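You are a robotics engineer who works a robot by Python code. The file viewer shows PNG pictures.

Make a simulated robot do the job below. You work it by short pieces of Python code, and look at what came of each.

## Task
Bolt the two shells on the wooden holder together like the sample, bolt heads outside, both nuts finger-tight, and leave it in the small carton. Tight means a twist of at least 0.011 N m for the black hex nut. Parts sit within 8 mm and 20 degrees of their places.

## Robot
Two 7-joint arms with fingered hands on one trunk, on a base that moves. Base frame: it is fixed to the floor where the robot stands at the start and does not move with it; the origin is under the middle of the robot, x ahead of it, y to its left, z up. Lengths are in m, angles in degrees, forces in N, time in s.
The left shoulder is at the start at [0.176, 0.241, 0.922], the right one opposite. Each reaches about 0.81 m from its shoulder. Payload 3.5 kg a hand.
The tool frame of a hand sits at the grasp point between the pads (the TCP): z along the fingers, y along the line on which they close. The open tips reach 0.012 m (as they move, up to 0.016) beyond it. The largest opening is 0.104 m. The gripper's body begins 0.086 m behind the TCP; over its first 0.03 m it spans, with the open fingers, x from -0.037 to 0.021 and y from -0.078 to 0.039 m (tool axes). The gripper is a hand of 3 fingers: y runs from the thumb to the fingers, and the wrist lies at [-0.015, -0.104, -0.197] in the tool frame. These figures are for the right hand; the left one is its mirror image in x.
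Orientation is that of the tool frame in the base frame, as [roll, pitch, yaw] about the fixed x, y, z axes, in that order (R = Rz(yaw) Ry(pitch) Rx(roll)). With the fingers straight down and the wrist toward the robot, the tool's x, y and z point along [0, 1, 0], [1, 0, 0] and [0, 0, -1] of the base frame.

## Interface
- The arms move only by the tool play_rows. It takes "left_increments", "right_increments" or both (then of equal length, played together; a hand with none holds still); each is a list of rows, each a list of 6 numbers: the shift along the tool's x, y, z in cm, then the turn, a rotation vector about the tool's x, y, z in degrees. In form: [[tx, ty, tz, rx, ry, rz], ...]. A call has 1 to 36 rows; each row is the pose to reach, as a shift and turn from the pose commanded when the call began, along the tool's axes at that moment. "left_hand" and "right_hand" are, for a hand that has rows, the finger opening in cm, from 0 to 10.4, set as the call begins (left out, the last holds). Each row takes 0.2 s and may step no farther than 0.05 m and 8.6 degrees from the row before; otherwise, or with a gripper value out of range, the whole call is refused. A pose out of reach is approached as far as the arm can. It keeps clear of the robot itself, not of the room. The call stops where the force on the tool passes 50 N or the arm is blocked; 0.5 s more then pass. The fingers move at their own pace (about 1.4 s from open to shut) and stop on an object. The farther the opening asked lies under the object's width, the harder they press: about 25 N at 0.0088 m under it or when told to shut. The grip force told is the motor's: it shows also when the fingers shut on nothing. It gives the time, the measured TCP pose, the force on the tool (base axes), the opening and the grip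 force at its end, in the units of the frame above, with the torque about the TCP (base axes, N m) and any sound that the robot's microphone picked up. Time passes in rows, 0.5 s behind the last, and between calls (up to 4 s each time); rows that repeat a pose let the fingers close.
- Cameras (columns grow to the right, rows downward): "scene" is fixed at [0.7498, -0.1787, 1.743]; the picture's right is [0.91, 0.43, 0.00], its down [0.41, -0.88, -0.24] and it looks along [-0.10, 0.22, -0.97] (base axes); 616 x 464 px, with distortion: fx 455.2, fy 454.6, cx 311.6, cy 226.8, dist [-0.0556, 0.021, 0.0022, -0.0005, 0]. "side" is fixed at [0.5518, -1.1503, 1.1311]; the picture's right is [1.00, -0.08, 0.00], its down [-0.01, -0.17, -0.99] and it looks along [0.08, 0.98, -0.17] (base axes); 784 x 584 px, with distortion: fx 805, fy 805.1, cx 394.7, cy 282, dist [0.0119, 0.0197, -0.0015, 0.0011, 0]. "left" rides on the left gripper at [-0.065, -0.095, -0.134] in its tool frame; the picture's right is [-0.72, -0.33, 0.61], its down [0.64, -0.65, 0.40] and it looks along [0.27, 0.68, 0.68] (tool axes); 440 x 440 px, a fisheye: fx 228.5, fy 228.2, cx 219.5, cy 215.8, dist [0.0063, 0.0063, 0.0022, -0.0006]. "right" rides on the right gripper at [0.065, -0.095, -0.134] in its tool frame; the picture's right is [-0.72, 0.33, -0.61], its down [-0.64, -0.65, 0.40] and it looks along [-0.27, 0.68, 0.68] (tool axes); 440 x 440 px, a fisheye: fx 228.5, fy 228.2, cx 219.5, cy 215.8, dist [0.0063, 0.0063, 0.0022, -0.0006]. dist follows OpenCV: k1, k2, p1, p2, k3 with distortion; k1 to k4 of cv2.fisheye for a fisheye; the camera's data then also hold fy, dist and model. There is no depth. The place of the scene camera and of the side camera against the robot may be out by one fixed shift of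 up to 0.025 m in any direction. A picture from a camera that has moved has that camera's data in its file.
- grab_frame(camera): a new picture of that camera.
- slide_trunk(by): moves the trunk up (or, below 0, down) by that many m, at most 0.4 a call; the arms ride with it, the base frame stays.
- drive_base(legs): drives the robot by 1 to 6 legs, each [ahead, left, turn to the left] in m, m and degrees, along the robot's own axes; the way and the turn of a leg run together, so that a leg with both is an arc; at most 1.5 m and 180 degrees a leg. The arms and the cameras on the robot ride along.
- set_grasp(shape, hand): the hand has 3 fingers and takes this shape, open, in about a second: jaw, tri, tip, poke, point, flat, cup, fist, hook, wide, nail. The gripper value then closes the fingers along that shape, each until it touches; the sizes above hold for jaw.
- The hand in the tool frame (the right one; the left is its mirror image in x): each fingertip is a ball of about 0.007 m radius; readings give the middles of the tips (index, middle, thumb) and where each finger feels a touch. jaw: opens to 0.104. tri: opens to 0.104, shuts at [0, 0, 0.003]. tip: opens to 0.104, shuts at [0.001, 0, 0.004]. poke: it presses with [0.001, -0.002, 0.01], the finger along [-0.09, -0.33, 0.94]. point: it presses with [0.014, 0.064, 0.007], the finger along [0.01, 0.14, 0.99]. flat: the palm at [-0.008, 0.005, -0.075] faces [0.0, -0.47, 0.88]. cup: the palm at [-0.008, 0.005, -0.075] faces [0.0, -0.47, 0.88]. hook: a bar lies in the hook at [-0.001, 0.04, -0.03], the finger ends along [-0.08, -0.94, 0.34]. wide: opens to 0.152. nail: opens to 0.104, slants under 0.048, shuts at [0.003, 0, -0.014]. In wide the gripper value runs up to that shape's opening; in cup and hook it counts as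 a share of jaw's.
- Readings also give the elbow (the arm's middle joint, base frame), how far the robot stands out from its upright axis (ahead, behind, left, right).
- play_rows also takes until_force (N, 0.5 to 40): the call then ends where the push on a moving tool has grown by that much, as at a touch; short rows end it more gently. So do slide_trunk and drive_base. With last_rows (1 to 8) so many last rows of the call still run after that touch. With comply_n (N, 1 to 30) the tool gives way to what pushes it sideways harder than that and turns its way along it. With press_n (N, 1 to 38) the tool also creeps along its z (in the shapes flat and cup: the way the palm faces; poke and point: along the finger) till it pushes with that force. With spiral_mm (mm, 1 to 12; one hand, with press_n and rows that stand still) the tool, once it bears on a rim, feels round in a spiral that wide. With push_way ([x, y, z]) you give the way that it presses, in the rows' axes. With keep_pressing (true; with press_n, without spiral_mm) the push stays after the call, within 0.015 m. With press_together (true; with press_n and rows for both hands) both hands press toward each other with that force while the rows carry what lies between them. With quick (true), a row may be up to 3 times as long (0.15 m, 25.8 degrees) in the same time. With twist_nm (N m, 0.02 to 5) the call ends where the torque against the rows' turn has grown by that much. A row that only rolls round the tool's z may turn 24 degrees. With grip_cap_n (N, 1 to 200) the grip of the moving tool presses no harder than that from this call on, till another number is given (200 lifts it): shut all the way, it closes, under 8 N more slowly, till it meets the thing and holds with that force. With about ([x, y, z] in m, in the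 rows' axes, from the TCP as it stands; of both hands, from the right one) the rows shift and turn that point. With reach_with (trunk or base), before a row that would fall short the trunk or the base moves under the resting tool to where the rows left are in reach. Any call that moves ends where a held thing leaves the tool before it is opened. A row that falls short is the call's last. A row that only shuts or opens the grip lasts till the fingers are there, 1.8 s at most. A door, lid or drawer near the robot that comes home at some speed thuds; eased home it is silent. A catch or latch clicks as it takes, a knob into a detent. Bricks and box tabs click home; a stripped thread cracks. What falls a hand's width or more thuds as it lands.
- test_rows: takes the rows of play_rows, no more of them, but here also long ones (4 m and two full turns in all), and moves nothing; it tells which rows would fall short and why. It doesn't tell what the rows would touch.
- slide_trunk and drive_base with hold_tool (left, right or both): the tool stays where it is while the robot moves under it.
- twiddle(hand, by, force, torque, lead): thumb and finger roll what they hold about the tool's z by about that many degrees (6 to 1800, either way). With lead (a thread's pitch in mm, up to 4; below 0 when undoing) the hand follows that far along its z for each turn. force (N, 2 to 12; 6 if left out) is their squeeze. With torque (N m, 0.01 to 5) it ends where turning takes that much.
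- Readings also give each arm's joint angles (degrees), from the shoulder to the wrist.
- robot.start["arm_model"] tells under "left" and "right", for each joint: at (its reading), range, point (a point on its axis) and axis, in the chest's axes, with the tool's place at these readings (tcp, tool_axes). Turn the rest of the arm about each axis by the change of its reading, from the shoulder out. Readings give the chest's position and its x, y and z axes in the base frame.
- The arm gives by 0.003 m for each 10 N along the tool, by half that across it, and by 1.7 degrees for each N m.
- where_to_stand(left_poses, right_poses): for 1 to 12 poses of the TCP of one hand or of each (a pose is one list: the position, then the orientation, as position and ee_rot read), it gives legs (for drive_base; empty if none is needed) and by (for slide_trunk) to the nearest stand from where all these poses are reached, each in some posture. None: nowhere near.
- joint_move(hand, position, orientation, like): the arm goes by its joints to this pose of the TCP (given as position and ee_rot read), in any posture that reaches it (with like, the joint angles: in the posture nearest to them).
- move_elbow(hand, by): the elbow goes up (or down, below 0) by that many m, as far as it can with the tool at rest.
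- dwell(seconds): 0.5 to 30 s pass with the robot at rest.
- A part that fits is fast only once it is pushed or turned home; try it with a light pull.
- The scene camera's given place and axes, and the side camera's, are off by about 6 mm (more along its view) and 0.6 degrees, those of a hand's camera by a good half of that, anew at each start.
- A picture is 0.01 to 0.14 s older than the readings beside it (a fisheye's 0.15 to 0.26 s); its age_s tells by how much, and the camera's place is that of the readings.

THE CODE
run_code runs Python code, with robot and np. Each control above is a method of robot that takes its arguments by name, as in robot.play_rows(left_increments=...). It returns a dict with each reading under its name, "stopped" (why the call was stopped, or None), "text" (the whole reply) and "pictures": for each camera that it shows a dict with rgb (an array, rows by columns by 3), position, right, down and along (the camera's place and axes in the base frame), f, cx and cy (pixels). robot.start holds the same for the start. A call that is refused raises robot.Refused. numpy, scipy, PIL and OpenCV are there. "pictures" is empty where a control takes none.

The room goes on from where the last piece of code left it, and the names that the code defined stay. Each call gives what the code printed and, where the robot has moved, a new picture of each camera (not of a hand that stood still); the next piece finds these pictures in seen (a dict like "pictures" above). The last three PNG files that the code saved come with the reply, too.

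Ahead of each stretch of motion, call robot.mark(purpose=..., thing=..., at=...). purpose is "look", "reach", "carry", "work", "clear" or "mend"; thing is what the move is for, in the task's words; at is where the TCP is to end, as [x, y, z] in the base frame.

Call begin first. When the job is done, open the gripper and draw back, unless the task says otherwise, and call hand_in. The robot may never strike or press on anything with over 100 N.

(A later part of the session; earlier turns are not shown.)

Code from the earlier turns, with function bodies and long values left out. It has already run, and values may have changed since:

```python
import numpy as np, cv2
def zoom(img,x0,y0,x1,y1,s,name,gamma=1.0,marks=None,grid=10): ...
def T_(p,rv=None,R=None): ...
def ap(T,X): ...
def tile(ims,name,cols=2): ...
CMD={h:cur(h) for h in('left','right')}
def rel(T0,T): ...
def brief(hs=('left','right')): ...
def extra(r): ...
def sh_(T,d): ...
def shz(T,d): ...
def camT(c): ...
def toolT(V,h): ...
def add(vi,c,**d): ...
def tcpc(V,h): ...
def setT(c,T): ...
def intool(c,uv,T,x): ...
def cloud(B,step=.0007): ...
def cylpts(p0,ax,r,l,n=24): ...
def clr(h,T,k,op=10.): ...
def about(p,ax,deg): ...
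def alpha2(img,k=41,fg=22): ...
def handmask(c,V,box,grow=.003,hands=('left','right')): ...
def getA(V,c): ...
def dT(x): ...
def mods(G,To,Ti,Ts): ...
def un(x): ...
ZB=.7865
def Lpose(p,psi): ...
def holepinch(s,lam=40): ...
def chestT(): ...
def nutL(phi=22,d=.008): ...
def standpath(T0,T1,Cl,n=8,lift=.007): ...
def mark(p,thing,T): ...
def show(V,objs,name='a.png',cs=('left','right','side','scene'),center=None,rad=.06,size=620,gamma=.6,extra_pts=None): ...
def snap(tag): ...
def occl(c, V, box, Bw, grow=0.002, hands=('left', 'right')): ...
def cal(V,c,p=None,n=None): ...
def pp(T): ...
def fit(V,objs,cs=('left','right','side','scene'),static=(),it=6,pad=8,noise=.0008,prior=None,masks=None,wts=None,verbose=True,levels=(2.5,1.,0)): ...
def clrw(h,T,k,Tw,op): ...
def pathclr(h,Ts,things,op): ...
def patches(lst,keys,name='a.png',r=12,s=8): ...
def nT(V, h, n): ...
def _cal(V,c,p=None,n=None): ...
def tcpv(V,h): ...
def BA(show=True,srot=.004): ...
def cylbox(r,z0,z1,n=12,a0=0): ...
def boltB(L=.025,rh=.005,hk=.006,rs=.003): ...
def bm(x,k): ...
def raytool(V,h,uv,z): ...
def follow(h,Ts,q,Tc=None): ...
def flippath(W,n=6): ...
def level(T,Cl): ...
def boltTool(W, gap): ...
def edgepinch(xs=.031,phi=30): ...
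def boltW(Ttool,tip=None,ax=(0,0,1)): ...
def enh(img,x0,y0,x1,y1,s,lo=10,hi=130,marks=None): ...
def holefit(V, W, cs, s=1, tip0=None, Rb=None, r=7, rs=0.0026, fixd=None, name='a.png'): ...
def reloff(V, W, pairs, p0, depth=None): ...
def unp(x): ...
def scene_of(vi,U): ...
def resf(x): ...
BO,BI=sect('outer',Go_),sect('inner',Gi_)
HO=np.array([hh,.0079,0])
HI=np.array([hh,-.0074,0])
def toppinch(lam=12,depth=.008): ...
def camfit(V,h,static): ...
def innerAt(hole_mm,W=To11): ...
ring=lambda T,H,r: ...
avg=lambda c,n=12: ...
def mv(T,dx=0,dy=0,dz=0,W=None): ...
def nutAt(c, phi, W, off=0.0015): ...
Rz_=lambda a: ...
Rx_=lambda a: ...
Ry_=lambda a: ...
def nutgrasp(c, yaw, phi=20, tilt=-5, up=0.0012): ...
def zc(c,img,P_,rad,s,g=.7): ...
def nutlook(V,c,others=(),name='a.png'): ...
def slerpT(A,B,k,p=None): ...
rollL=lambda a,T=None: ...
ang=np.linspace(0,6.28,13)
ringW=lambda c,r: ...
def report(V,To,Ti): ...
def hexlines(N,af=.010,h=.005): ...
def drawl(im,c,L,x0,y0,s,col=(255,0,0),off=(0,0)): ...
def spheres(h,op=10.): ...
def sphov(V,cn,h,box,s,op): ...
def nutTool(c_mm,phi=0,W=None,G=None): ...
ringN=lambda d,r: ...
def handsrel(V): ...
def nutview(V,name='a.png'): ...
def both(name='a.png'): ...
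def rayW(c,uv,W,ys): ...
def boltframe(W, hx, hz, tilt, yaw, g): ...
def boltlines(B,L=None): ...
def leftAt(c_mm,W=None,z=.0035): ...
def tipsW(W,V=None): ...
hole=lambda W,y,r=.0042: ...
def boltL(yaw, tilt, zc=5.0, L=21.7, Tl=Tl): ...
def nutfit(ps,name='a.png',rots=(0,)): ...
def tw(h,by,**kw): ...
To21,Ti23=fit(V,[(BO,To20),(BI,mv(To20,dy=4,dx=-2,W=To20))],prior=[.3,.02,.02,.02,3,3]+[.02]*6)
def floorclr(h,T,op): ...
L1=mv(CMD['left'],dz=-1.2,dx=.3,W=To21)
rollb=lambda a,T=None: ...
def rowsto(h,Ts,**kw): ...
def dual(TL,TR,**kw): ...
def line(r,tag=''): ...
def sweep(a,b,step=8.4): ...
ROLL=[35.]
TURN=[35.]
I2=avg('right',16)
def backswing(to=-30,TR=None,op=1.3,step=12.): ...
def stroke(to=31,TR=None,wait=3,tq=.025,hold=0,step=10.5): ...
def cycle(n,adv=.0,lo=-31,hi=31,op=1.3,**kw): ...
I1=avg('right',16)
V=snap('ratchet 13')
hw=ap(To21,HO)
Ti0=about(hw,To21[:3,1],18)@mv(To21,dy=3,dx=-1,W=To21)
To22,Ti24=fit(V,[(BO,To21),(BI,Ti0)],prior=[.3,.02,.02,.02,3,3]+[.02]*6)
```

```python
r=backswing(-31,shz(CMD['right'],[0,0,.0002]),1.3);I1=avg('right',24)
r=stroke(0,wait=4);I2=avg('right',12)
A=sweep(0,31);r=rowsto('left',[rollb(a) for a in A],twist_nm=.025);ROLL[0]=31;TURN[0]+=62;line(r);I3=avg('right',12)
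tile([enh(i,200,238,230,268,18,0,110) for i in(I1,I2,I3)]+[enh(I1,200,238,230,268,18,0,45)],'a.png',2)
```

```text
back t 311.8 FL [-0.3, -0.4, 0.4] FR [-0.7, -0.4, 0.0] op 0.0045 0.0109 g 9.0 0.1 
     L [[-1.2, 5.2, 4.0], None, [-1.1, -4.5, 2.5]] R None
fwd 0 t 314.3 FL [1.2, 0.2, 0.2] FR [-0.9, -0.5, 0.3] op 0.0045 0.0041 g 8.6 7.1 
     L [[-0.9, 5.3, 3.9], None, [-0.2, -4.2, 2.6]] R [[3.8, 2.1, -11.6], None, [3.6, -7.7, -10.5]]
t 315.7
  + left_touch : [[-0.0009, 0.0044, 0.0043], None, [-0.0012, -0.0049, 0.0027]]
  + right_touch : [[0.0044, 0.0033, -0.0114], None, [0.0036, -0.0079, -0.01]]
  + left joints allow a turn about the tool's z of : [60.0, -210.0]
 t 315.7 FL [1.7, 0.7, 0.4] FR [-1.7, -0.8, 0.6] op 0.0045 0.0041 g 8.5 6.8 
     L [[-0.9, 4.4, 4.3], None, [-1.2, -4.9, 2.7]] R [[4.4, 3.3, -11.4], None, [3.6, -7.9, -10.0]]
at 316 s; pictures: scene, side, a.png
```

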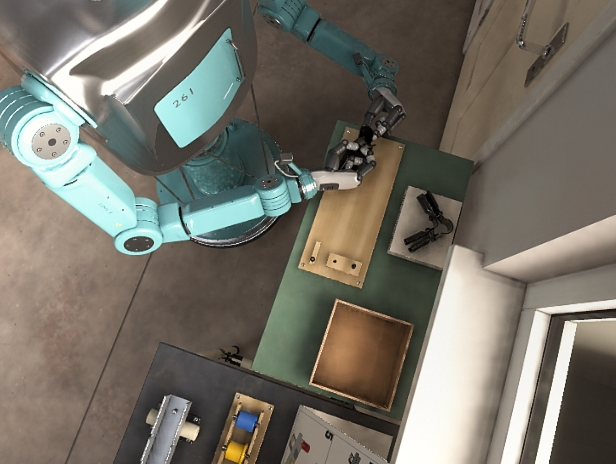

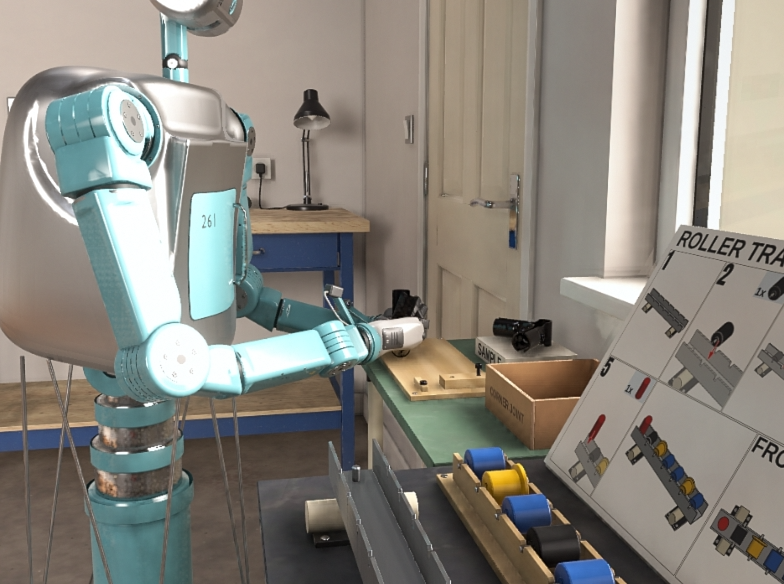

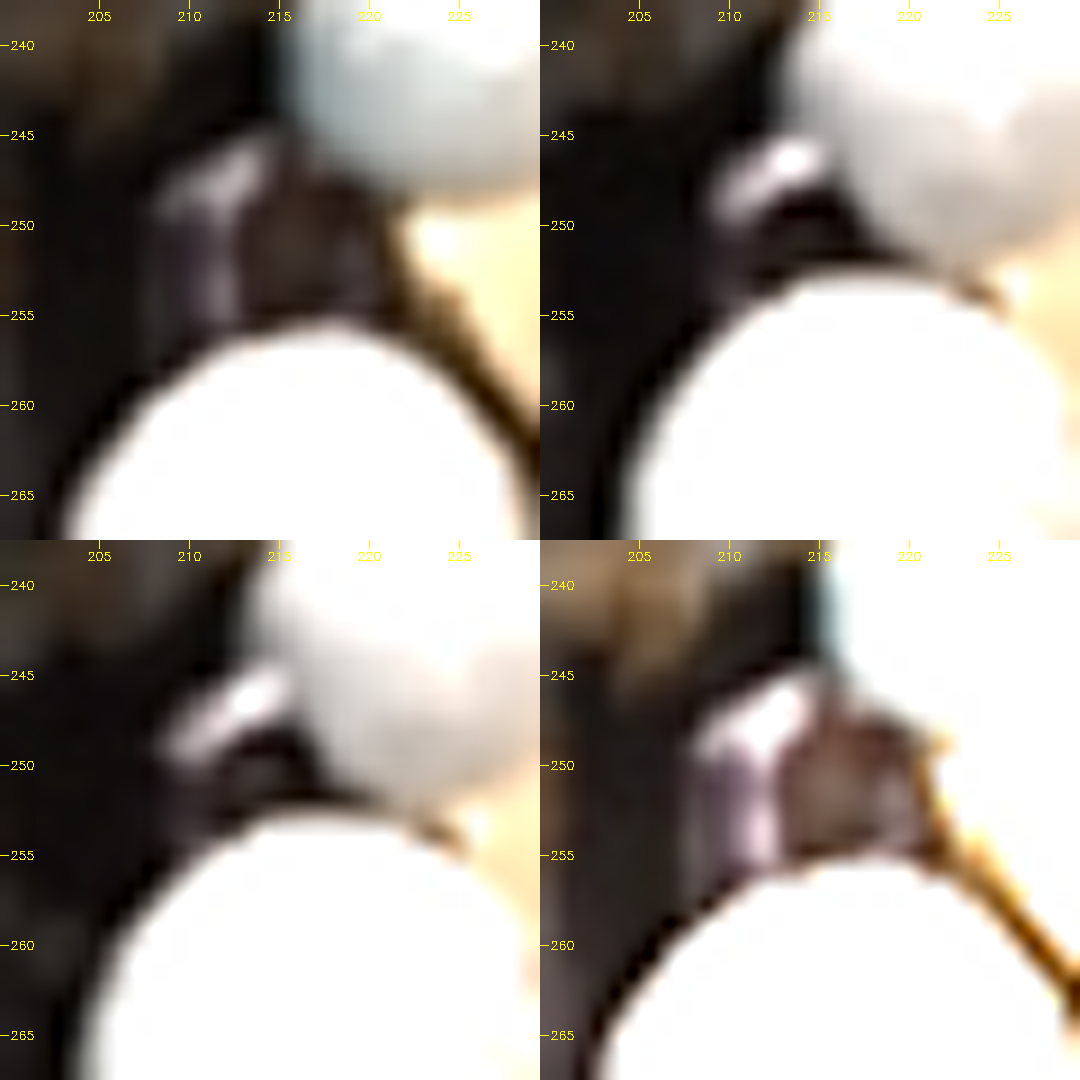

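```python
def line(r,tag=''):
    f=lambda t:None if t is None else [None if x is None else (np.array(x)*1000).round().astype(int).tolist() for x in t]
    print(tag,r['t'],'FL',r.get('left_mean force',r['left_ft_force']),'FR',r.get('right_mean force',r['right_ft_force']),'g',r['left_grip_force'],r['right_grip_force'],'L',f(r.get('left_touch')),'R',f(r.get('right_touch')))
def cycle(n,adv=.0,advL=0.,lo=-31,hi=31,op=1.3,W=None,**kw):
    global L1
    for k in range(n):
        if ROLL[0]>lo+10:
            L1=shz(L1,[0,0,advL/1000])
            r=backswing(lo,shz(CMD['right'],[0,0,adv/1000]),op,step=14)
            if r['stopped']:return r
        a0=ROLL[0];r=stroke(hi,**kw);TURN[0]+=ROLL[0]-a0
        tl=r.get('left_touch');tr=r.get('right_touch')
        if r['stopped'] or not tl or not tr or tr[0] is None or tr[2] is None or tl[0] is None or tl[2] is None:print('break');break
    print('turned',TURN[0]);return r
r=backswing(-31,shz(CMD['right'],[0,-.0006,0]),1.3,step=14)
r=cycle(7,advL=.2)
both('b.png')
```

```text
back 318.1 FL [0.4, -0.3, 0.5] FR [0.1, 0.2, -0.5] g 9.4 0.0 L [[-1, 4, 5], None, [-1, -6, 3]] R [[10, 12, -10], None, None]
fwd 31 321.0 FL [-1.1, 2.8, 0.7] FR [0.1, -2.5, -0.2] g 8.3 6.6 L [[-2, 4, 3], None, [-2, -6, 4]] R [[3, 3, -8], None, [3, -7, -8]]
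back 323.4 FL [0.0, 0.9, 0.1] FR [-0.7, -0.5, -0.2] g 9.2 0.1 L [[-2, 4, 4], None, [0, -6, 3]] R [[9, 13, -9], None, None]
fwd 31 326.3 FL [-0.4, 0.3, -0.6] FR [0.7, -0.9, -0.1] g 8.5 7.0 L [[-2, 7, 4], None, [-2, -6, 3]] R [[2, 3, -8], None, [2, -7, -8]]
back 328.7 FL [-0.2, -0.2, 0.7] FR [0.6, 0.0, -0.1] g 8.5 0.0 L [[-2, 5, 4], None, [-1, -5, 3]] R [None, [-16, -4, -38], None]
fwd 31 331.7 FL [-0.4, 1.2, -0.8] FR [0.5, -1.7, 0.1] g 9.3 3.6 L [[-2, 5, 3], None, [-1, -5, 4]] R [[2, 3, -9], None, [3, -7, -9]]
back 334.0 FL [-0.5, 0.9, -0.1] FR [0.4, -0.3, 0.5] g 9.2 0.1 L [[-1, 5, 4], None, [-1, -4, 3]] R None
fwd 31 337.0 FL [-1.7, 2.0, 0.0] FR [0.3, -2.1, 0.0] g 9.3 7.5 L [[-1, 4, 4], None, [-1, -4, 4]] R [[3, 3, -8], None, [3, -7, -9]]
back 339.5 FL [-0.5, -0.6, -0.1] FR [-0.3, 0.2, -0.3] g 8.8 0.0 L [[-1, 5, 3], None, [-1, -5, 3]] R [[7, 14, -8], None, None]
fwd 31 342.6 FL [-0.5, 2.1, 0.5] FR [-0.2, -1.4, 0.3] g 9.4 7.3 L [[-2, 6, 4], None, [-1, -4, 3]] R [[3, 4, -8], None, [5, -7, -8]]
back 345.0 FL [1.0, 0.7, 1.3] FR [-2.0, -1.7, -0.2] g 9.0 0.2 L [[-1, 5, 3], None, [0, -5, 4]] R [[6, 16, -7], [-15, -6, -36], None]
fwd 31 347.9 FL [-0.1, 0.5, 0.0] FR [0.5, -0.3, -0.2] g 9.0 7.4 L [[-1, 7, 4], None, [0, -4, 3]] R [[3, 4, -9], None, [4, -7, -9]]
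back 350.3 FL [0.2, 0.2, 1.7] FR [0.9, 0.1, 0.6] g 8.7 0.1 L [[-1, 4, 3], None, [-1, -5, 4]] R [[7, 16, -8], [-16, -5, -34], None]
fwd 31 353.3 FL [0.7, 0.9, -0.7] FR [0.0, -1.5, -0.4] g 8.9 7.3 L [[-2, 6, 4], None, [0, -4, 3]] R [[3, 4, -9], None, [3, -6, -9]]
turned 1294.0
at 353 s; pictures: scene, side, b.png
```

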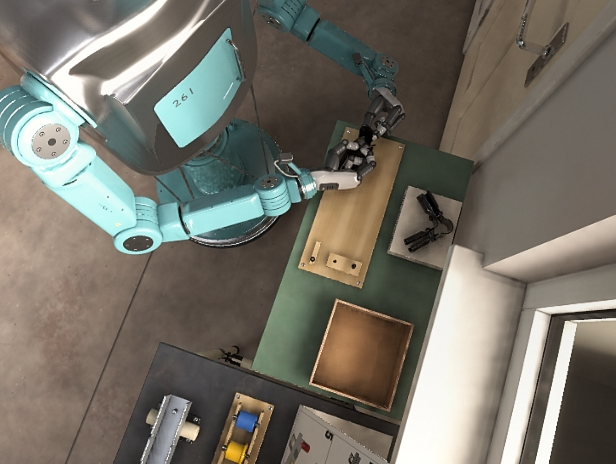

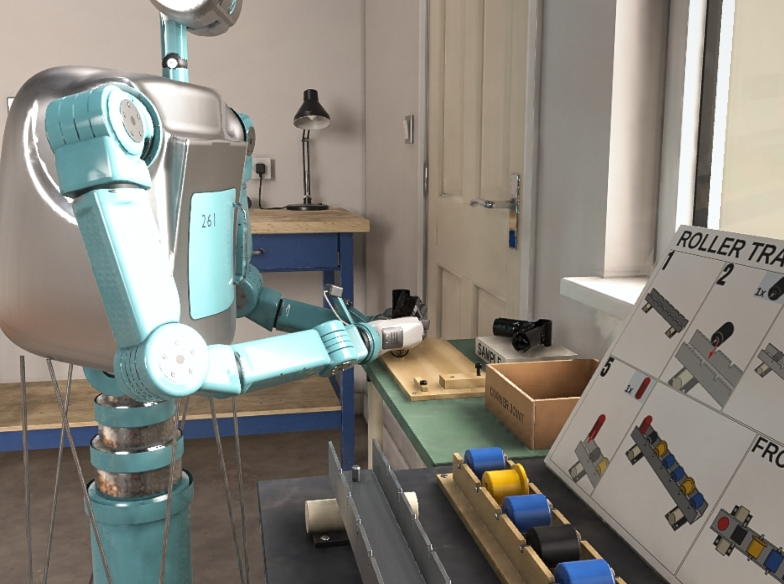

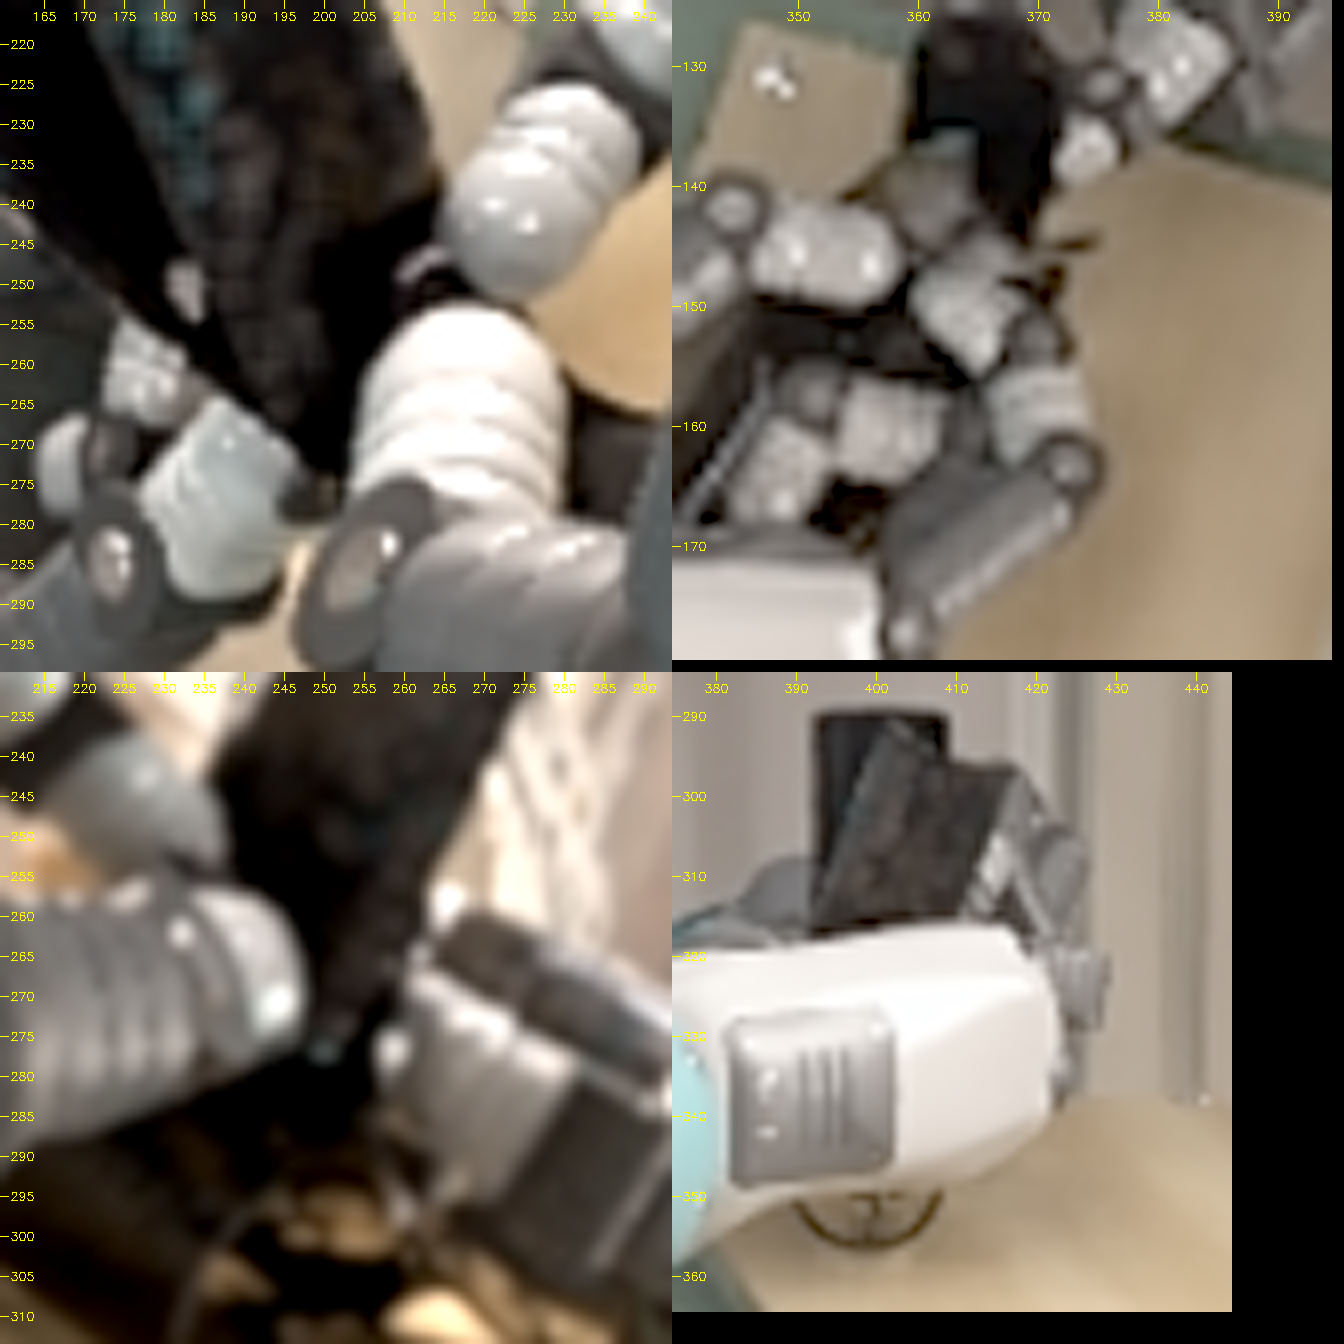

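```python
r=backswing(-31,shz(CMD['right'],[0,0,.0003]),1.4,step=14);I1=avg('right',40);V=snap('open 21')
cR=cal(V,'right');Tr=tcpv(V,'right')
ims=[enh(I1,200,238,230,268,18,0,110),enh(I1,200,238,230,268,18,0,45)]
for p,pr in[((4,0,-7,60),1),((4,0,-7,60),3)]:
    N=Tr@T_(np.array(p[:3])/1000,R=Rz_(p[3]))
    L=hexlines(N)+[ap(N,np.c_[.003*np.cos(ang),.003*np.sin(ang),0*ang-.0025-pr/1000])]
    ims.append(drawl(enh(I1,200,238,230,268,18,0,60),cR,L,200,238,18))
tile(ims,'a.png',2)
```

```text
back 355.8 FL [0.6, -0.3, 0.5] FR [0.1, -1.1, -0.3] g 8.8 0.0 L [[-1, 5, 4], None, [-2, -4, 4]] R [None, [-16, -7, -40], None]
open 21 72 left cam-cmd [ 0.2  1.2 -0.1] read-cmd [-0.1  0.8 -0.2] rot [-0.1 -0.4 -0.1]
open 21 72 right cam-cmd [-0.4 -1.7  1.8] read-cmd [-2.1 -0.7  2.1] rot [0.1 0.3 0.1]
at 356 s; pictures: scene, right, left, side, a.png
```

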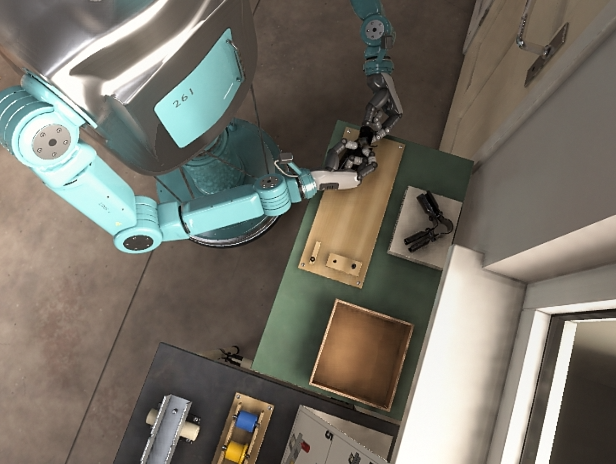

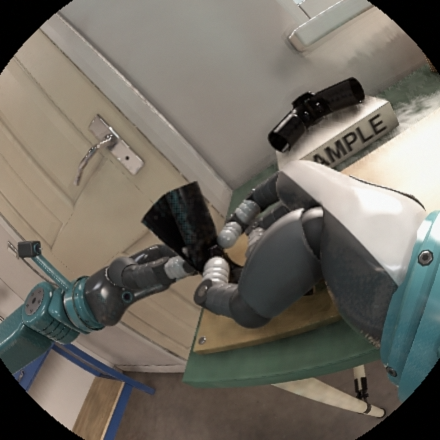

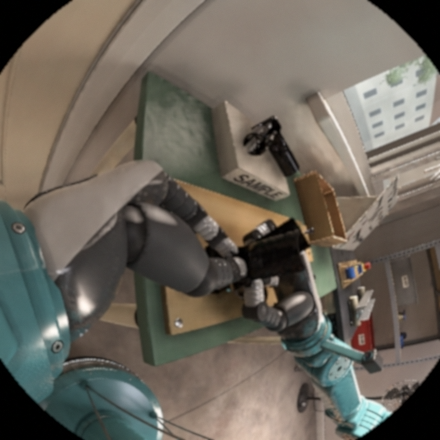

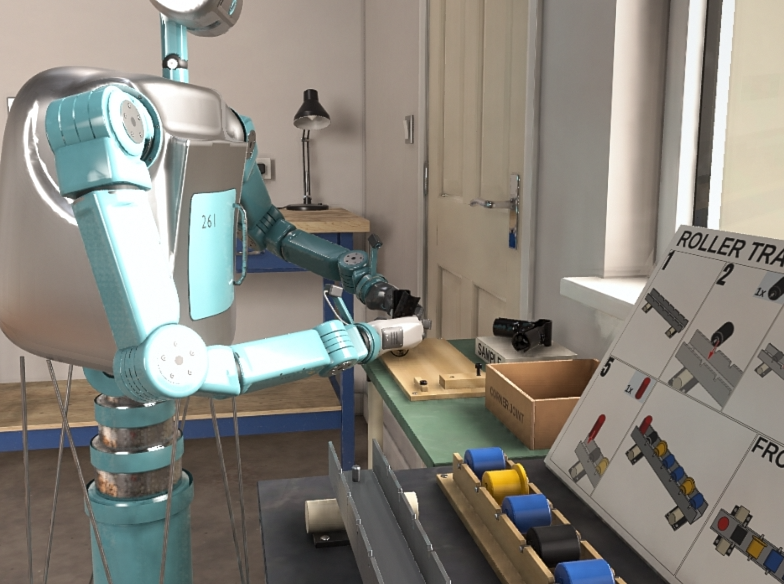

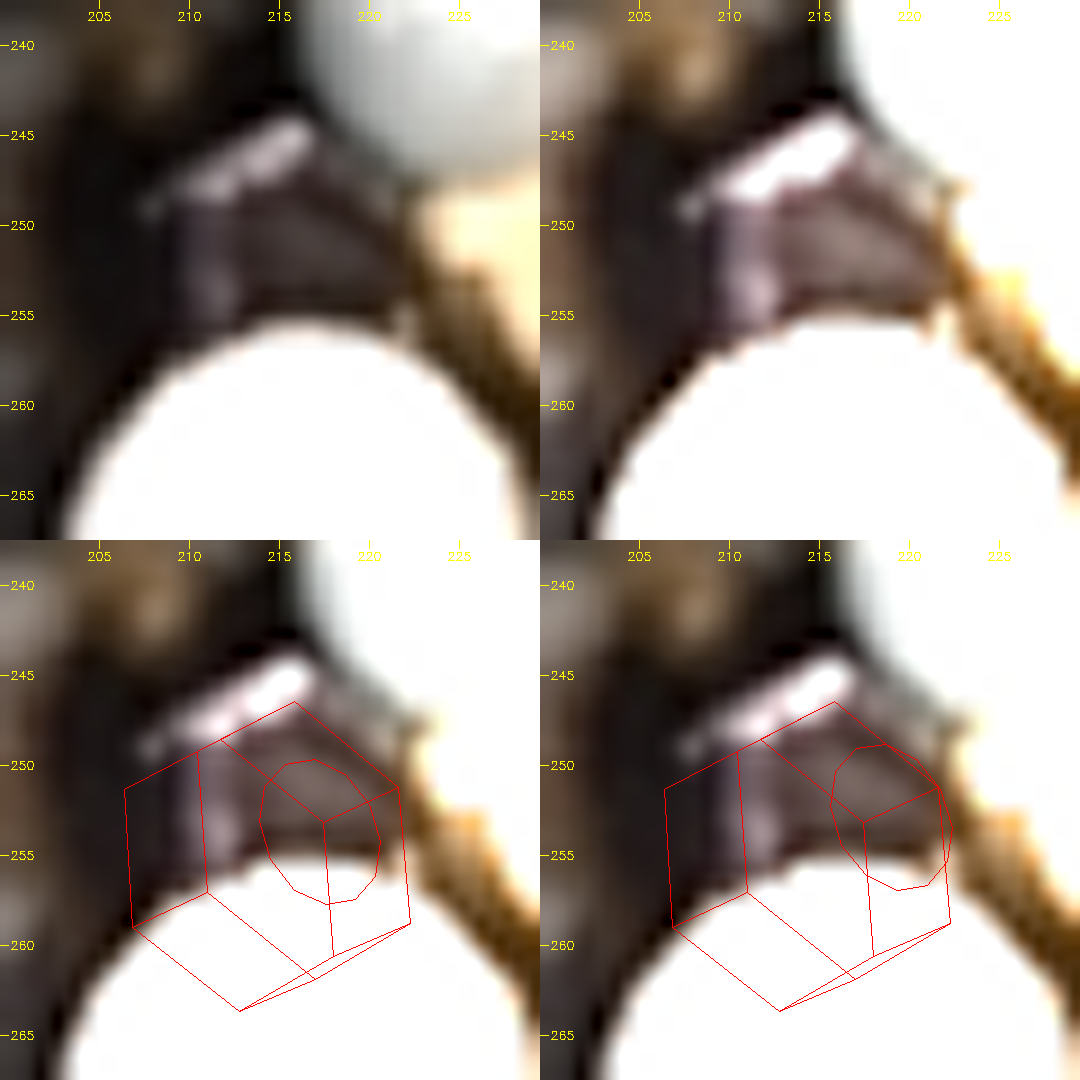

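```python
r=cycle(7,adv=.18,op=1.25)
both('b.png')
```

```text
fwd 31 358.7 FL [0.7, 2.1, 0.3] FR [-0.3, -1.4, -0.5] g 9.0 6.7 L [[-1, 6, 6], None, [-1, -4, 4]] R [[3, 3, -8], None, [2, -7, -8]]
back 361.1 FL [-0.4, 0.0, -0.2] FR [0.7, -0.7, -0.9] g 9.2 0.1 L [[0, 6, 4], None, [-1, -5, 4]] R [[9, 13, -10], None, None]
fwd 31 364.0 FL [0.1, 0.5, 2.3] FR [-0.6, -1.1, 0.4] g 9.2 7.0 L [[-1, 6, 4], None, [0, -5, 3]] R [[3, 3, -8], None, [4, -7, -8]]
back 366.5 FL [0.6, 0.2, 0.3] FR [-0.2, -0.2, -0.1] g 9.1 0.0 L [[-1, 5, 4], None, [-1, -5, 2]] R [[6, 14, -7], [-16, -8, -39], None]
fwd 31 369.4 FL [0.6, -0.2, 0.8] FR [0.3, -0.9, 0.3] g 9.0 7.3 L [[-1, 5, 4], None, [-1, -4, 3]] R [[4, 4, -8], None, [5, -7, -9]]
back 371.9 FL [0.3, -0.5, 0.4] FR [-0.1, 0.7, 0.3] g 9.5 0.1 L [[-1, 4, 4], None, [-1, -5, 4]] R [[8, 11, -10], None, None]
fwd 31 375.0 FL [0.7, 2.3, 0.8] FR [-0.2, -2.0, -0.1] g 9.3 4.8 L [[-1, 5, 3], None, [0, -5, 3]] R [[3, 3, -8], None, [4, -7, -9]]
back 377.6 FL [-0.7, 1.7, 1.6] FR [0.6, -2.4, -0.8] g 9.0 0.1 L [[-1, 5, 4], None, [-1, -6, 4]] R [[9, 13, -9], [-15, -6, -35], None]
fwd 31 380.5 FL [0.4, 0.6, 0.8] FR [0.5, 0.1, -1.2] g 8.8 7.1 L [[-1, 5, 4], None, [-2, -4, 3]] R [[5, 4, -7], None, [5, -7, -9]]
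back 383.0 FL [-1.1, 0.9, 1.2] FR [0.4, -2.1, 0.4] g 8.8 0.0 L [[-1, 5, 4], None, [-2, -5, 5]] R [[8, 14, -8], [-16, -8, -41], None]
fwd 31 386.0 FL [0.5, 2.1, 0.6] FR [-0.2, -2.3, -0.1] g 8.7 7.1 L [[-1, 6, 5], None, [0, -5, 3]] R [[4, 5, -8], None, [5, -7, -9]]
back 388.5 FL [0.5, 2.1, 1.4] FR [-0.1, -2.1, 0.5] g 9.9 0.0 L [[-2, 5, 5], None, [-2, -5, 4]] R [[7, 12, -7], [-15, -7, -38], None]
fwd 31 391.5 FL [-0.4, 1.5, -0.7] FR [0.5, -2.5, -0.4] g 9.1 7.4 L [[-1, 6, 4], None, [-1, -4, 2]] R [[3, 4, -10], None, [3, -6, -9]]
turned 1728.0
at 391 s; pictures: scene, right, left, side, b.png
```

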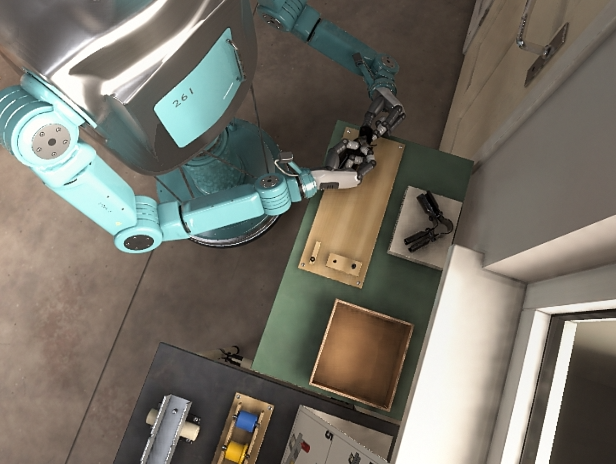

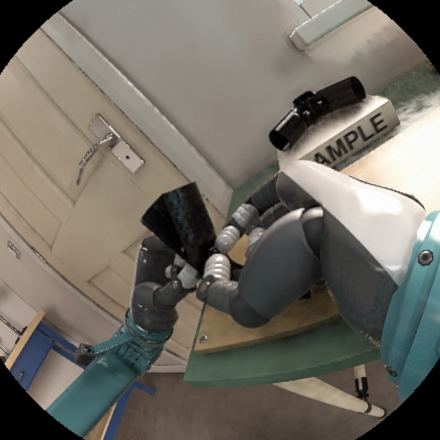

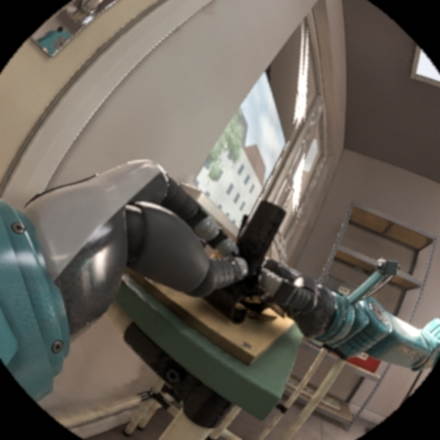

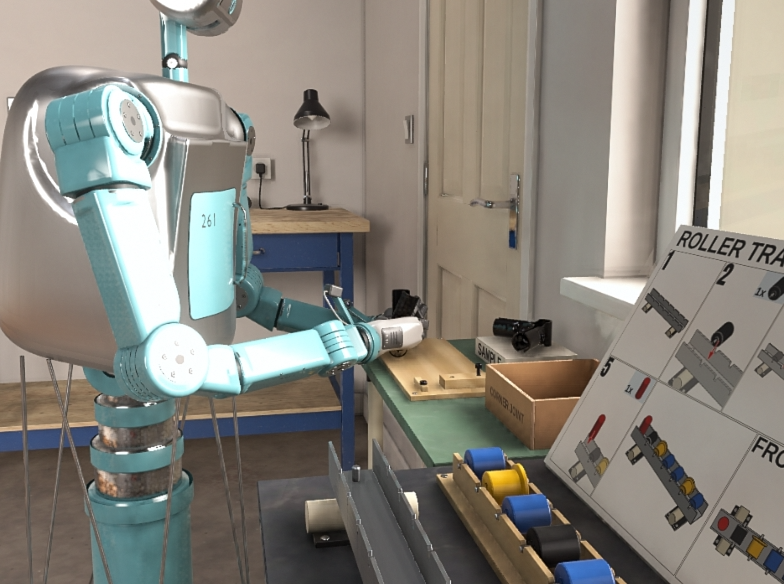

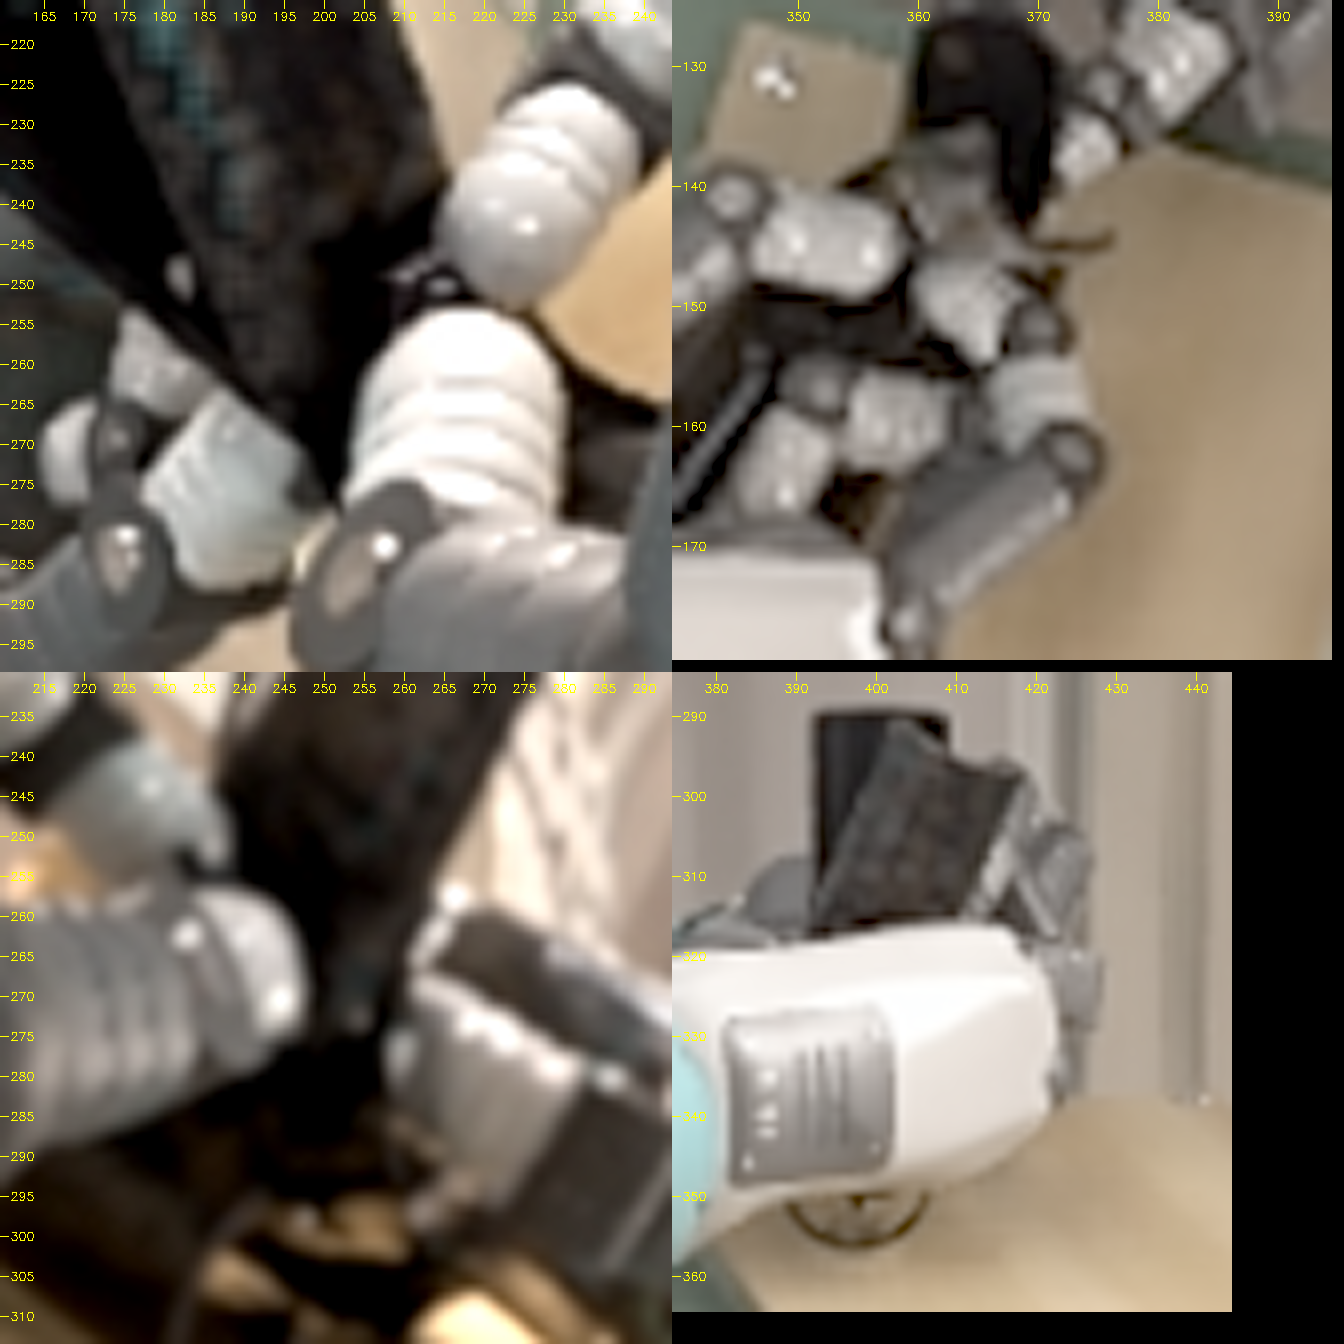

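```python
r=cycle(5,adv=.1,op=1.2,wait=4)
both('b.png')
```

```text
back 393.9 FL [-0.8, 1.6, 0.5] FR [1.5, -1.6, -0.3] g 8.7 0.0 L [[-2, 5, 4], None, [-1, -7, 4]] R [[6, 13, -7], [-15, -8, -40], None]
fwd 31 397.0 FL [0.5, 0.3, 0.7] FR [-1.1, 0.1, 0.4] g 9.2 5.3 L [[-1, 6, 4], None, [-1, -4, 4]] R [[4, 3, -9], None, [4, -7, -10]]
back 399.4 FL [-0.7, 1.6, 1.4] FR [0.7, -1.2, 0.3] g 8.5 0.1 L [[-2, 5, 4], None, [-2, -6, 5]] R [[6, 14, -6], [-15, -6, -34], None]
fwd 31 402.6 FL [-0.3, 1.4, 2.5] FR [-0.4, -1.1, 0.0] g 8.2 6.9 L [[0, 7, 5], None, [0, -4, 3]] R [[4, 4, -9], [-14, -6, -36], [6, -7, -9]]
back 405.0 FL [-0.2, 1.6, 1.3] FR [0.1, -1.6, 0.6] g 9.1 0.0 L [[-1, 6, 4], None, [0, -6, 5]] R [[7, 14, -7], None, None]
fwd 31 408.3 FL [1.6, 0.9, 0.2] FR [0.2, -0.6, 0.0] g 4.2 3.0 L [[-2, 6, 4], None, [-2, -5, 4]] R [[5, 2, -13], None, [7, -6, -9]]
back 410.9 FL [0.1, 0.8, -1.0] FR [-0.6, -0.8, 1.4] g 3.8 0.1 L [[-5, 2, 4], None, [-4, -2, 2]] R [[6, 14, -7], [-16, -4, -34], None]
STOPPED stopped in row 10 (left hand): the held thing left the tool; the commanded pose is now the measured one [('stopped in row 10 (left hand)', 'the held thing left the tool; the commanded pose is now the measured one')]
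fwd 5 413.7 FL [1.1, 1.0, -1.9] FR [-1.7, 0.6, 0.3] g 5.7 7.0 L None R [[4, 3, -8], None, [8, -7, -8]]
break
turned 1949.6377419281787
at 414 s; pictures: scene, left, side, b.png
```

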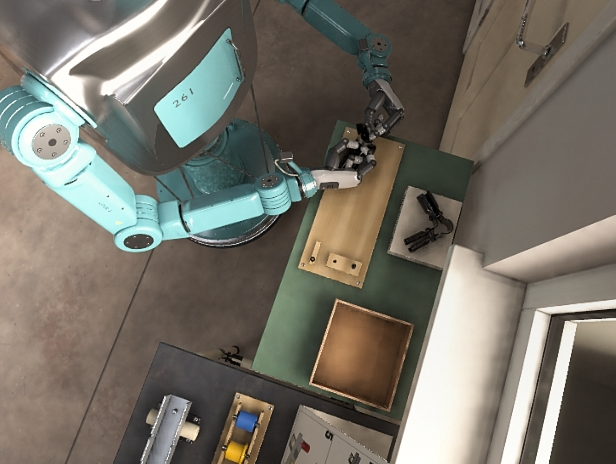

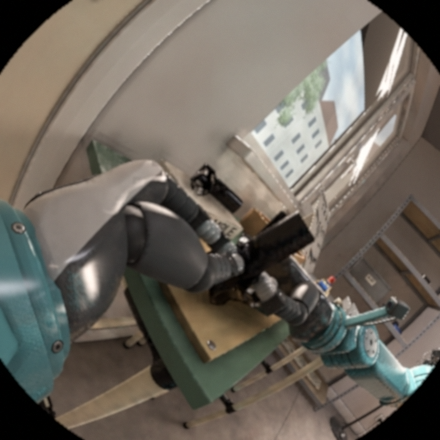

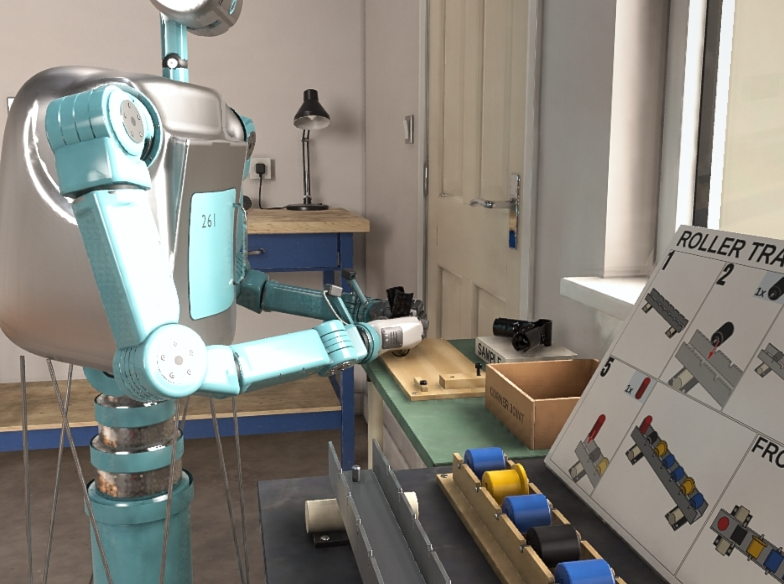

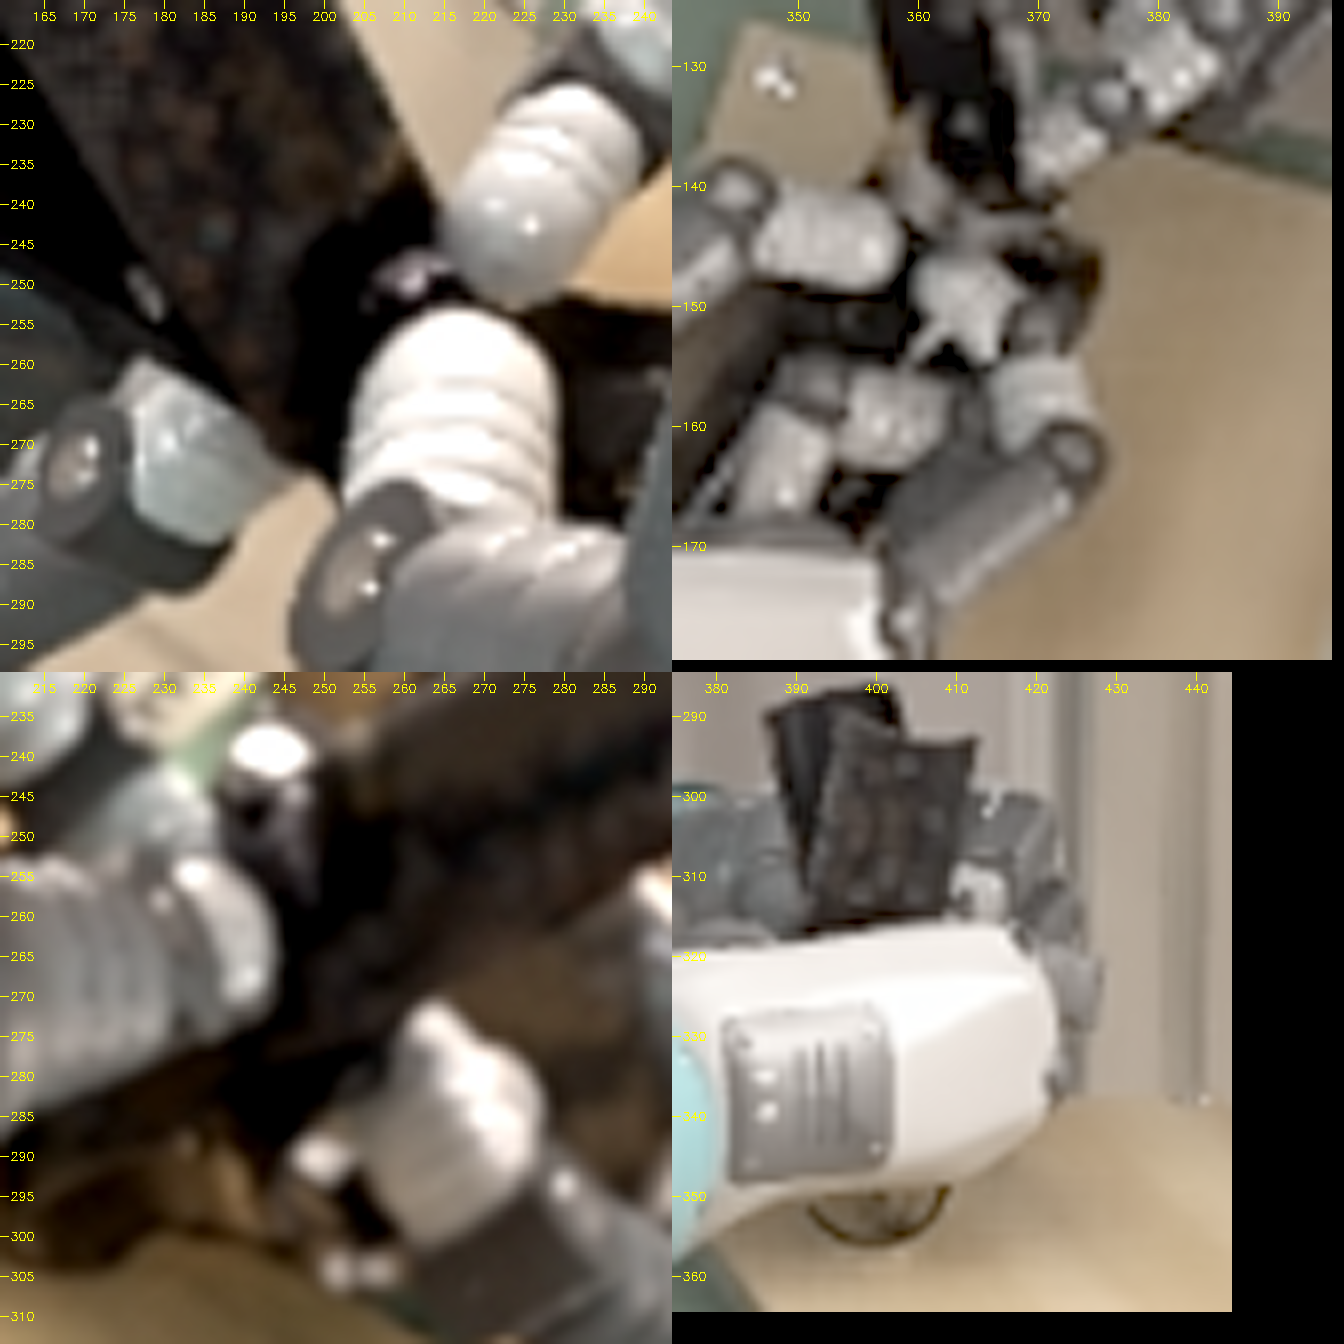

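```python
brief();V=snap('head slipped')
hw=ap(To22,HO)
To23,Ti25=fit(V,[(BO,about(hw,To22[:3,1],-12)@sh_(To22,[0,0,.002])),(BI,about(hw,To22[:3,1],8)@mv(To22,dy=4,dx=1,W=To22))],prior=[.02]*12);report(V,To23,Ti25);print(np.round(rel(To22,To23),2),np.round(rel(To22,Ti25),2))
print('lowest',(ap(To23,BO.reshape(-1,3))[:,2].min()-ZB)*1000,'hole',(ap(np.linalg.inv(To22),ap(To23,HO))*1000).round(1),(ap(np.linalg.inv(To22),ap(Ti25,HI))*1000).round(1))
tipsW(To22,V)
show(V,[ap(To23,BO),ap(Ti25,BI)],'a.png')
imL=avg('left',24);I1=avg('right',24)
tile([zoom(imL,215,225,270,280,12,None,.5,grid=5),enh(imL,215,225,270,280,12,0,70),enh(I1,195,232,235,272,16,0,90),zoom(avg('scene',8),340,110,395,165,12,None,.55)],'b.png',2)
```

```text
left pos [0.6672, 0.2452, 0.8306] rot [86.8, 85.0, -10.6] F [1.1, 1.0, -1.9] M [-0.01, 0.01, 0.02] open 0.0006 grip 5.7 
   tips [[-0.0011, 0.0042, 0.0032], [0.0085, -0.0023, -0.0579], [0.0003, -0.0055, 0.0012]] q [-6.5, 22.4, 2.8, 97.5, 124.2, -49.5, -18.0] err(tool mm,deg) [0. 0. 0. 0. 0. 0.]
right pos [0.663, 0.2264, 0.827] rot [179.7, -84.6, 84.9] F [-1.7, 0.6, 0.3] M [-0.01, 0.0, 0.02] open 0.0048 grip 7.0 
   tips [[0.0042, 0.0079, -0.0137], [-0.0088, -0.0018, -0.0592], [0.0025, -0.0121, -0.0148]] q [22.9, 9.8, -54.6, 90.4, 69.7, -7.1, 32.8] err(tool mm,deg) [ 1.6 -0.5 -1.   0.1  0.2  0.1]
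head slipped 73 left cam-cmd [0.4 1.3 0. ] read-cmd [0. 0. 0.] rot [-0.   0.1 -0.1]
head slipped 73 right cam-cmd [-0.7 -0.   1.5] read-cmd [-0.6 -0.8  1.7] rot [0.1 0.3 0.2]
fit 231.0 moved [ 2.2  4.3  2.  -5.   0.8 -4.  -2.2  5.6  6.7 -3.3  5.1 -6.3] cam offs [ 0.8  0.3  0.1 -0.2 -0.2 -0.4]
inner rel [ 0.   0.6  1.6 -0.4 24.9 -0.8] hole [26.1 -2.   3.7] outer vs To14 [  0.53   1.42   0.99  -4.15 -11.07  -5.32]
left tips in outer [[20.7, 19.2, -4.0], [20.3, 20.4, 5.9]] in inner [[26.8, 13.8, -9.3], [22.2, 14.9, -0.5]]
right tips in outer [[22.9, -10.6, -7.5], [25.6, -13.9, 12.2]] in inner [[30.7, -16.0, -11.5], [24.8, -19.4, 7.4]]
tip [22.9 -8.7 -2.4] nut [23.  -8.   2.4]
[  0.55   0.51  -0.4   -5.21 -11.06  -5.17] [ 0.33  1.24  1.1  -4.25 13.8  -6.99]
lowest -1.9689707631442843 hole [34.3 10.6  1. ] [30.1  1.4  4.9]
left tips [[28.4, 22.1, -5.5], [26.2, 24.3, 4.0]] TCP [27.  25.4 -1.4]
right tips [[28.3, -8.0, -6.0], [26.9, -9.6, 14.0]] TCP [22.8  5.1  2.2]
at 414 s; pictures: a.png, b.png
```

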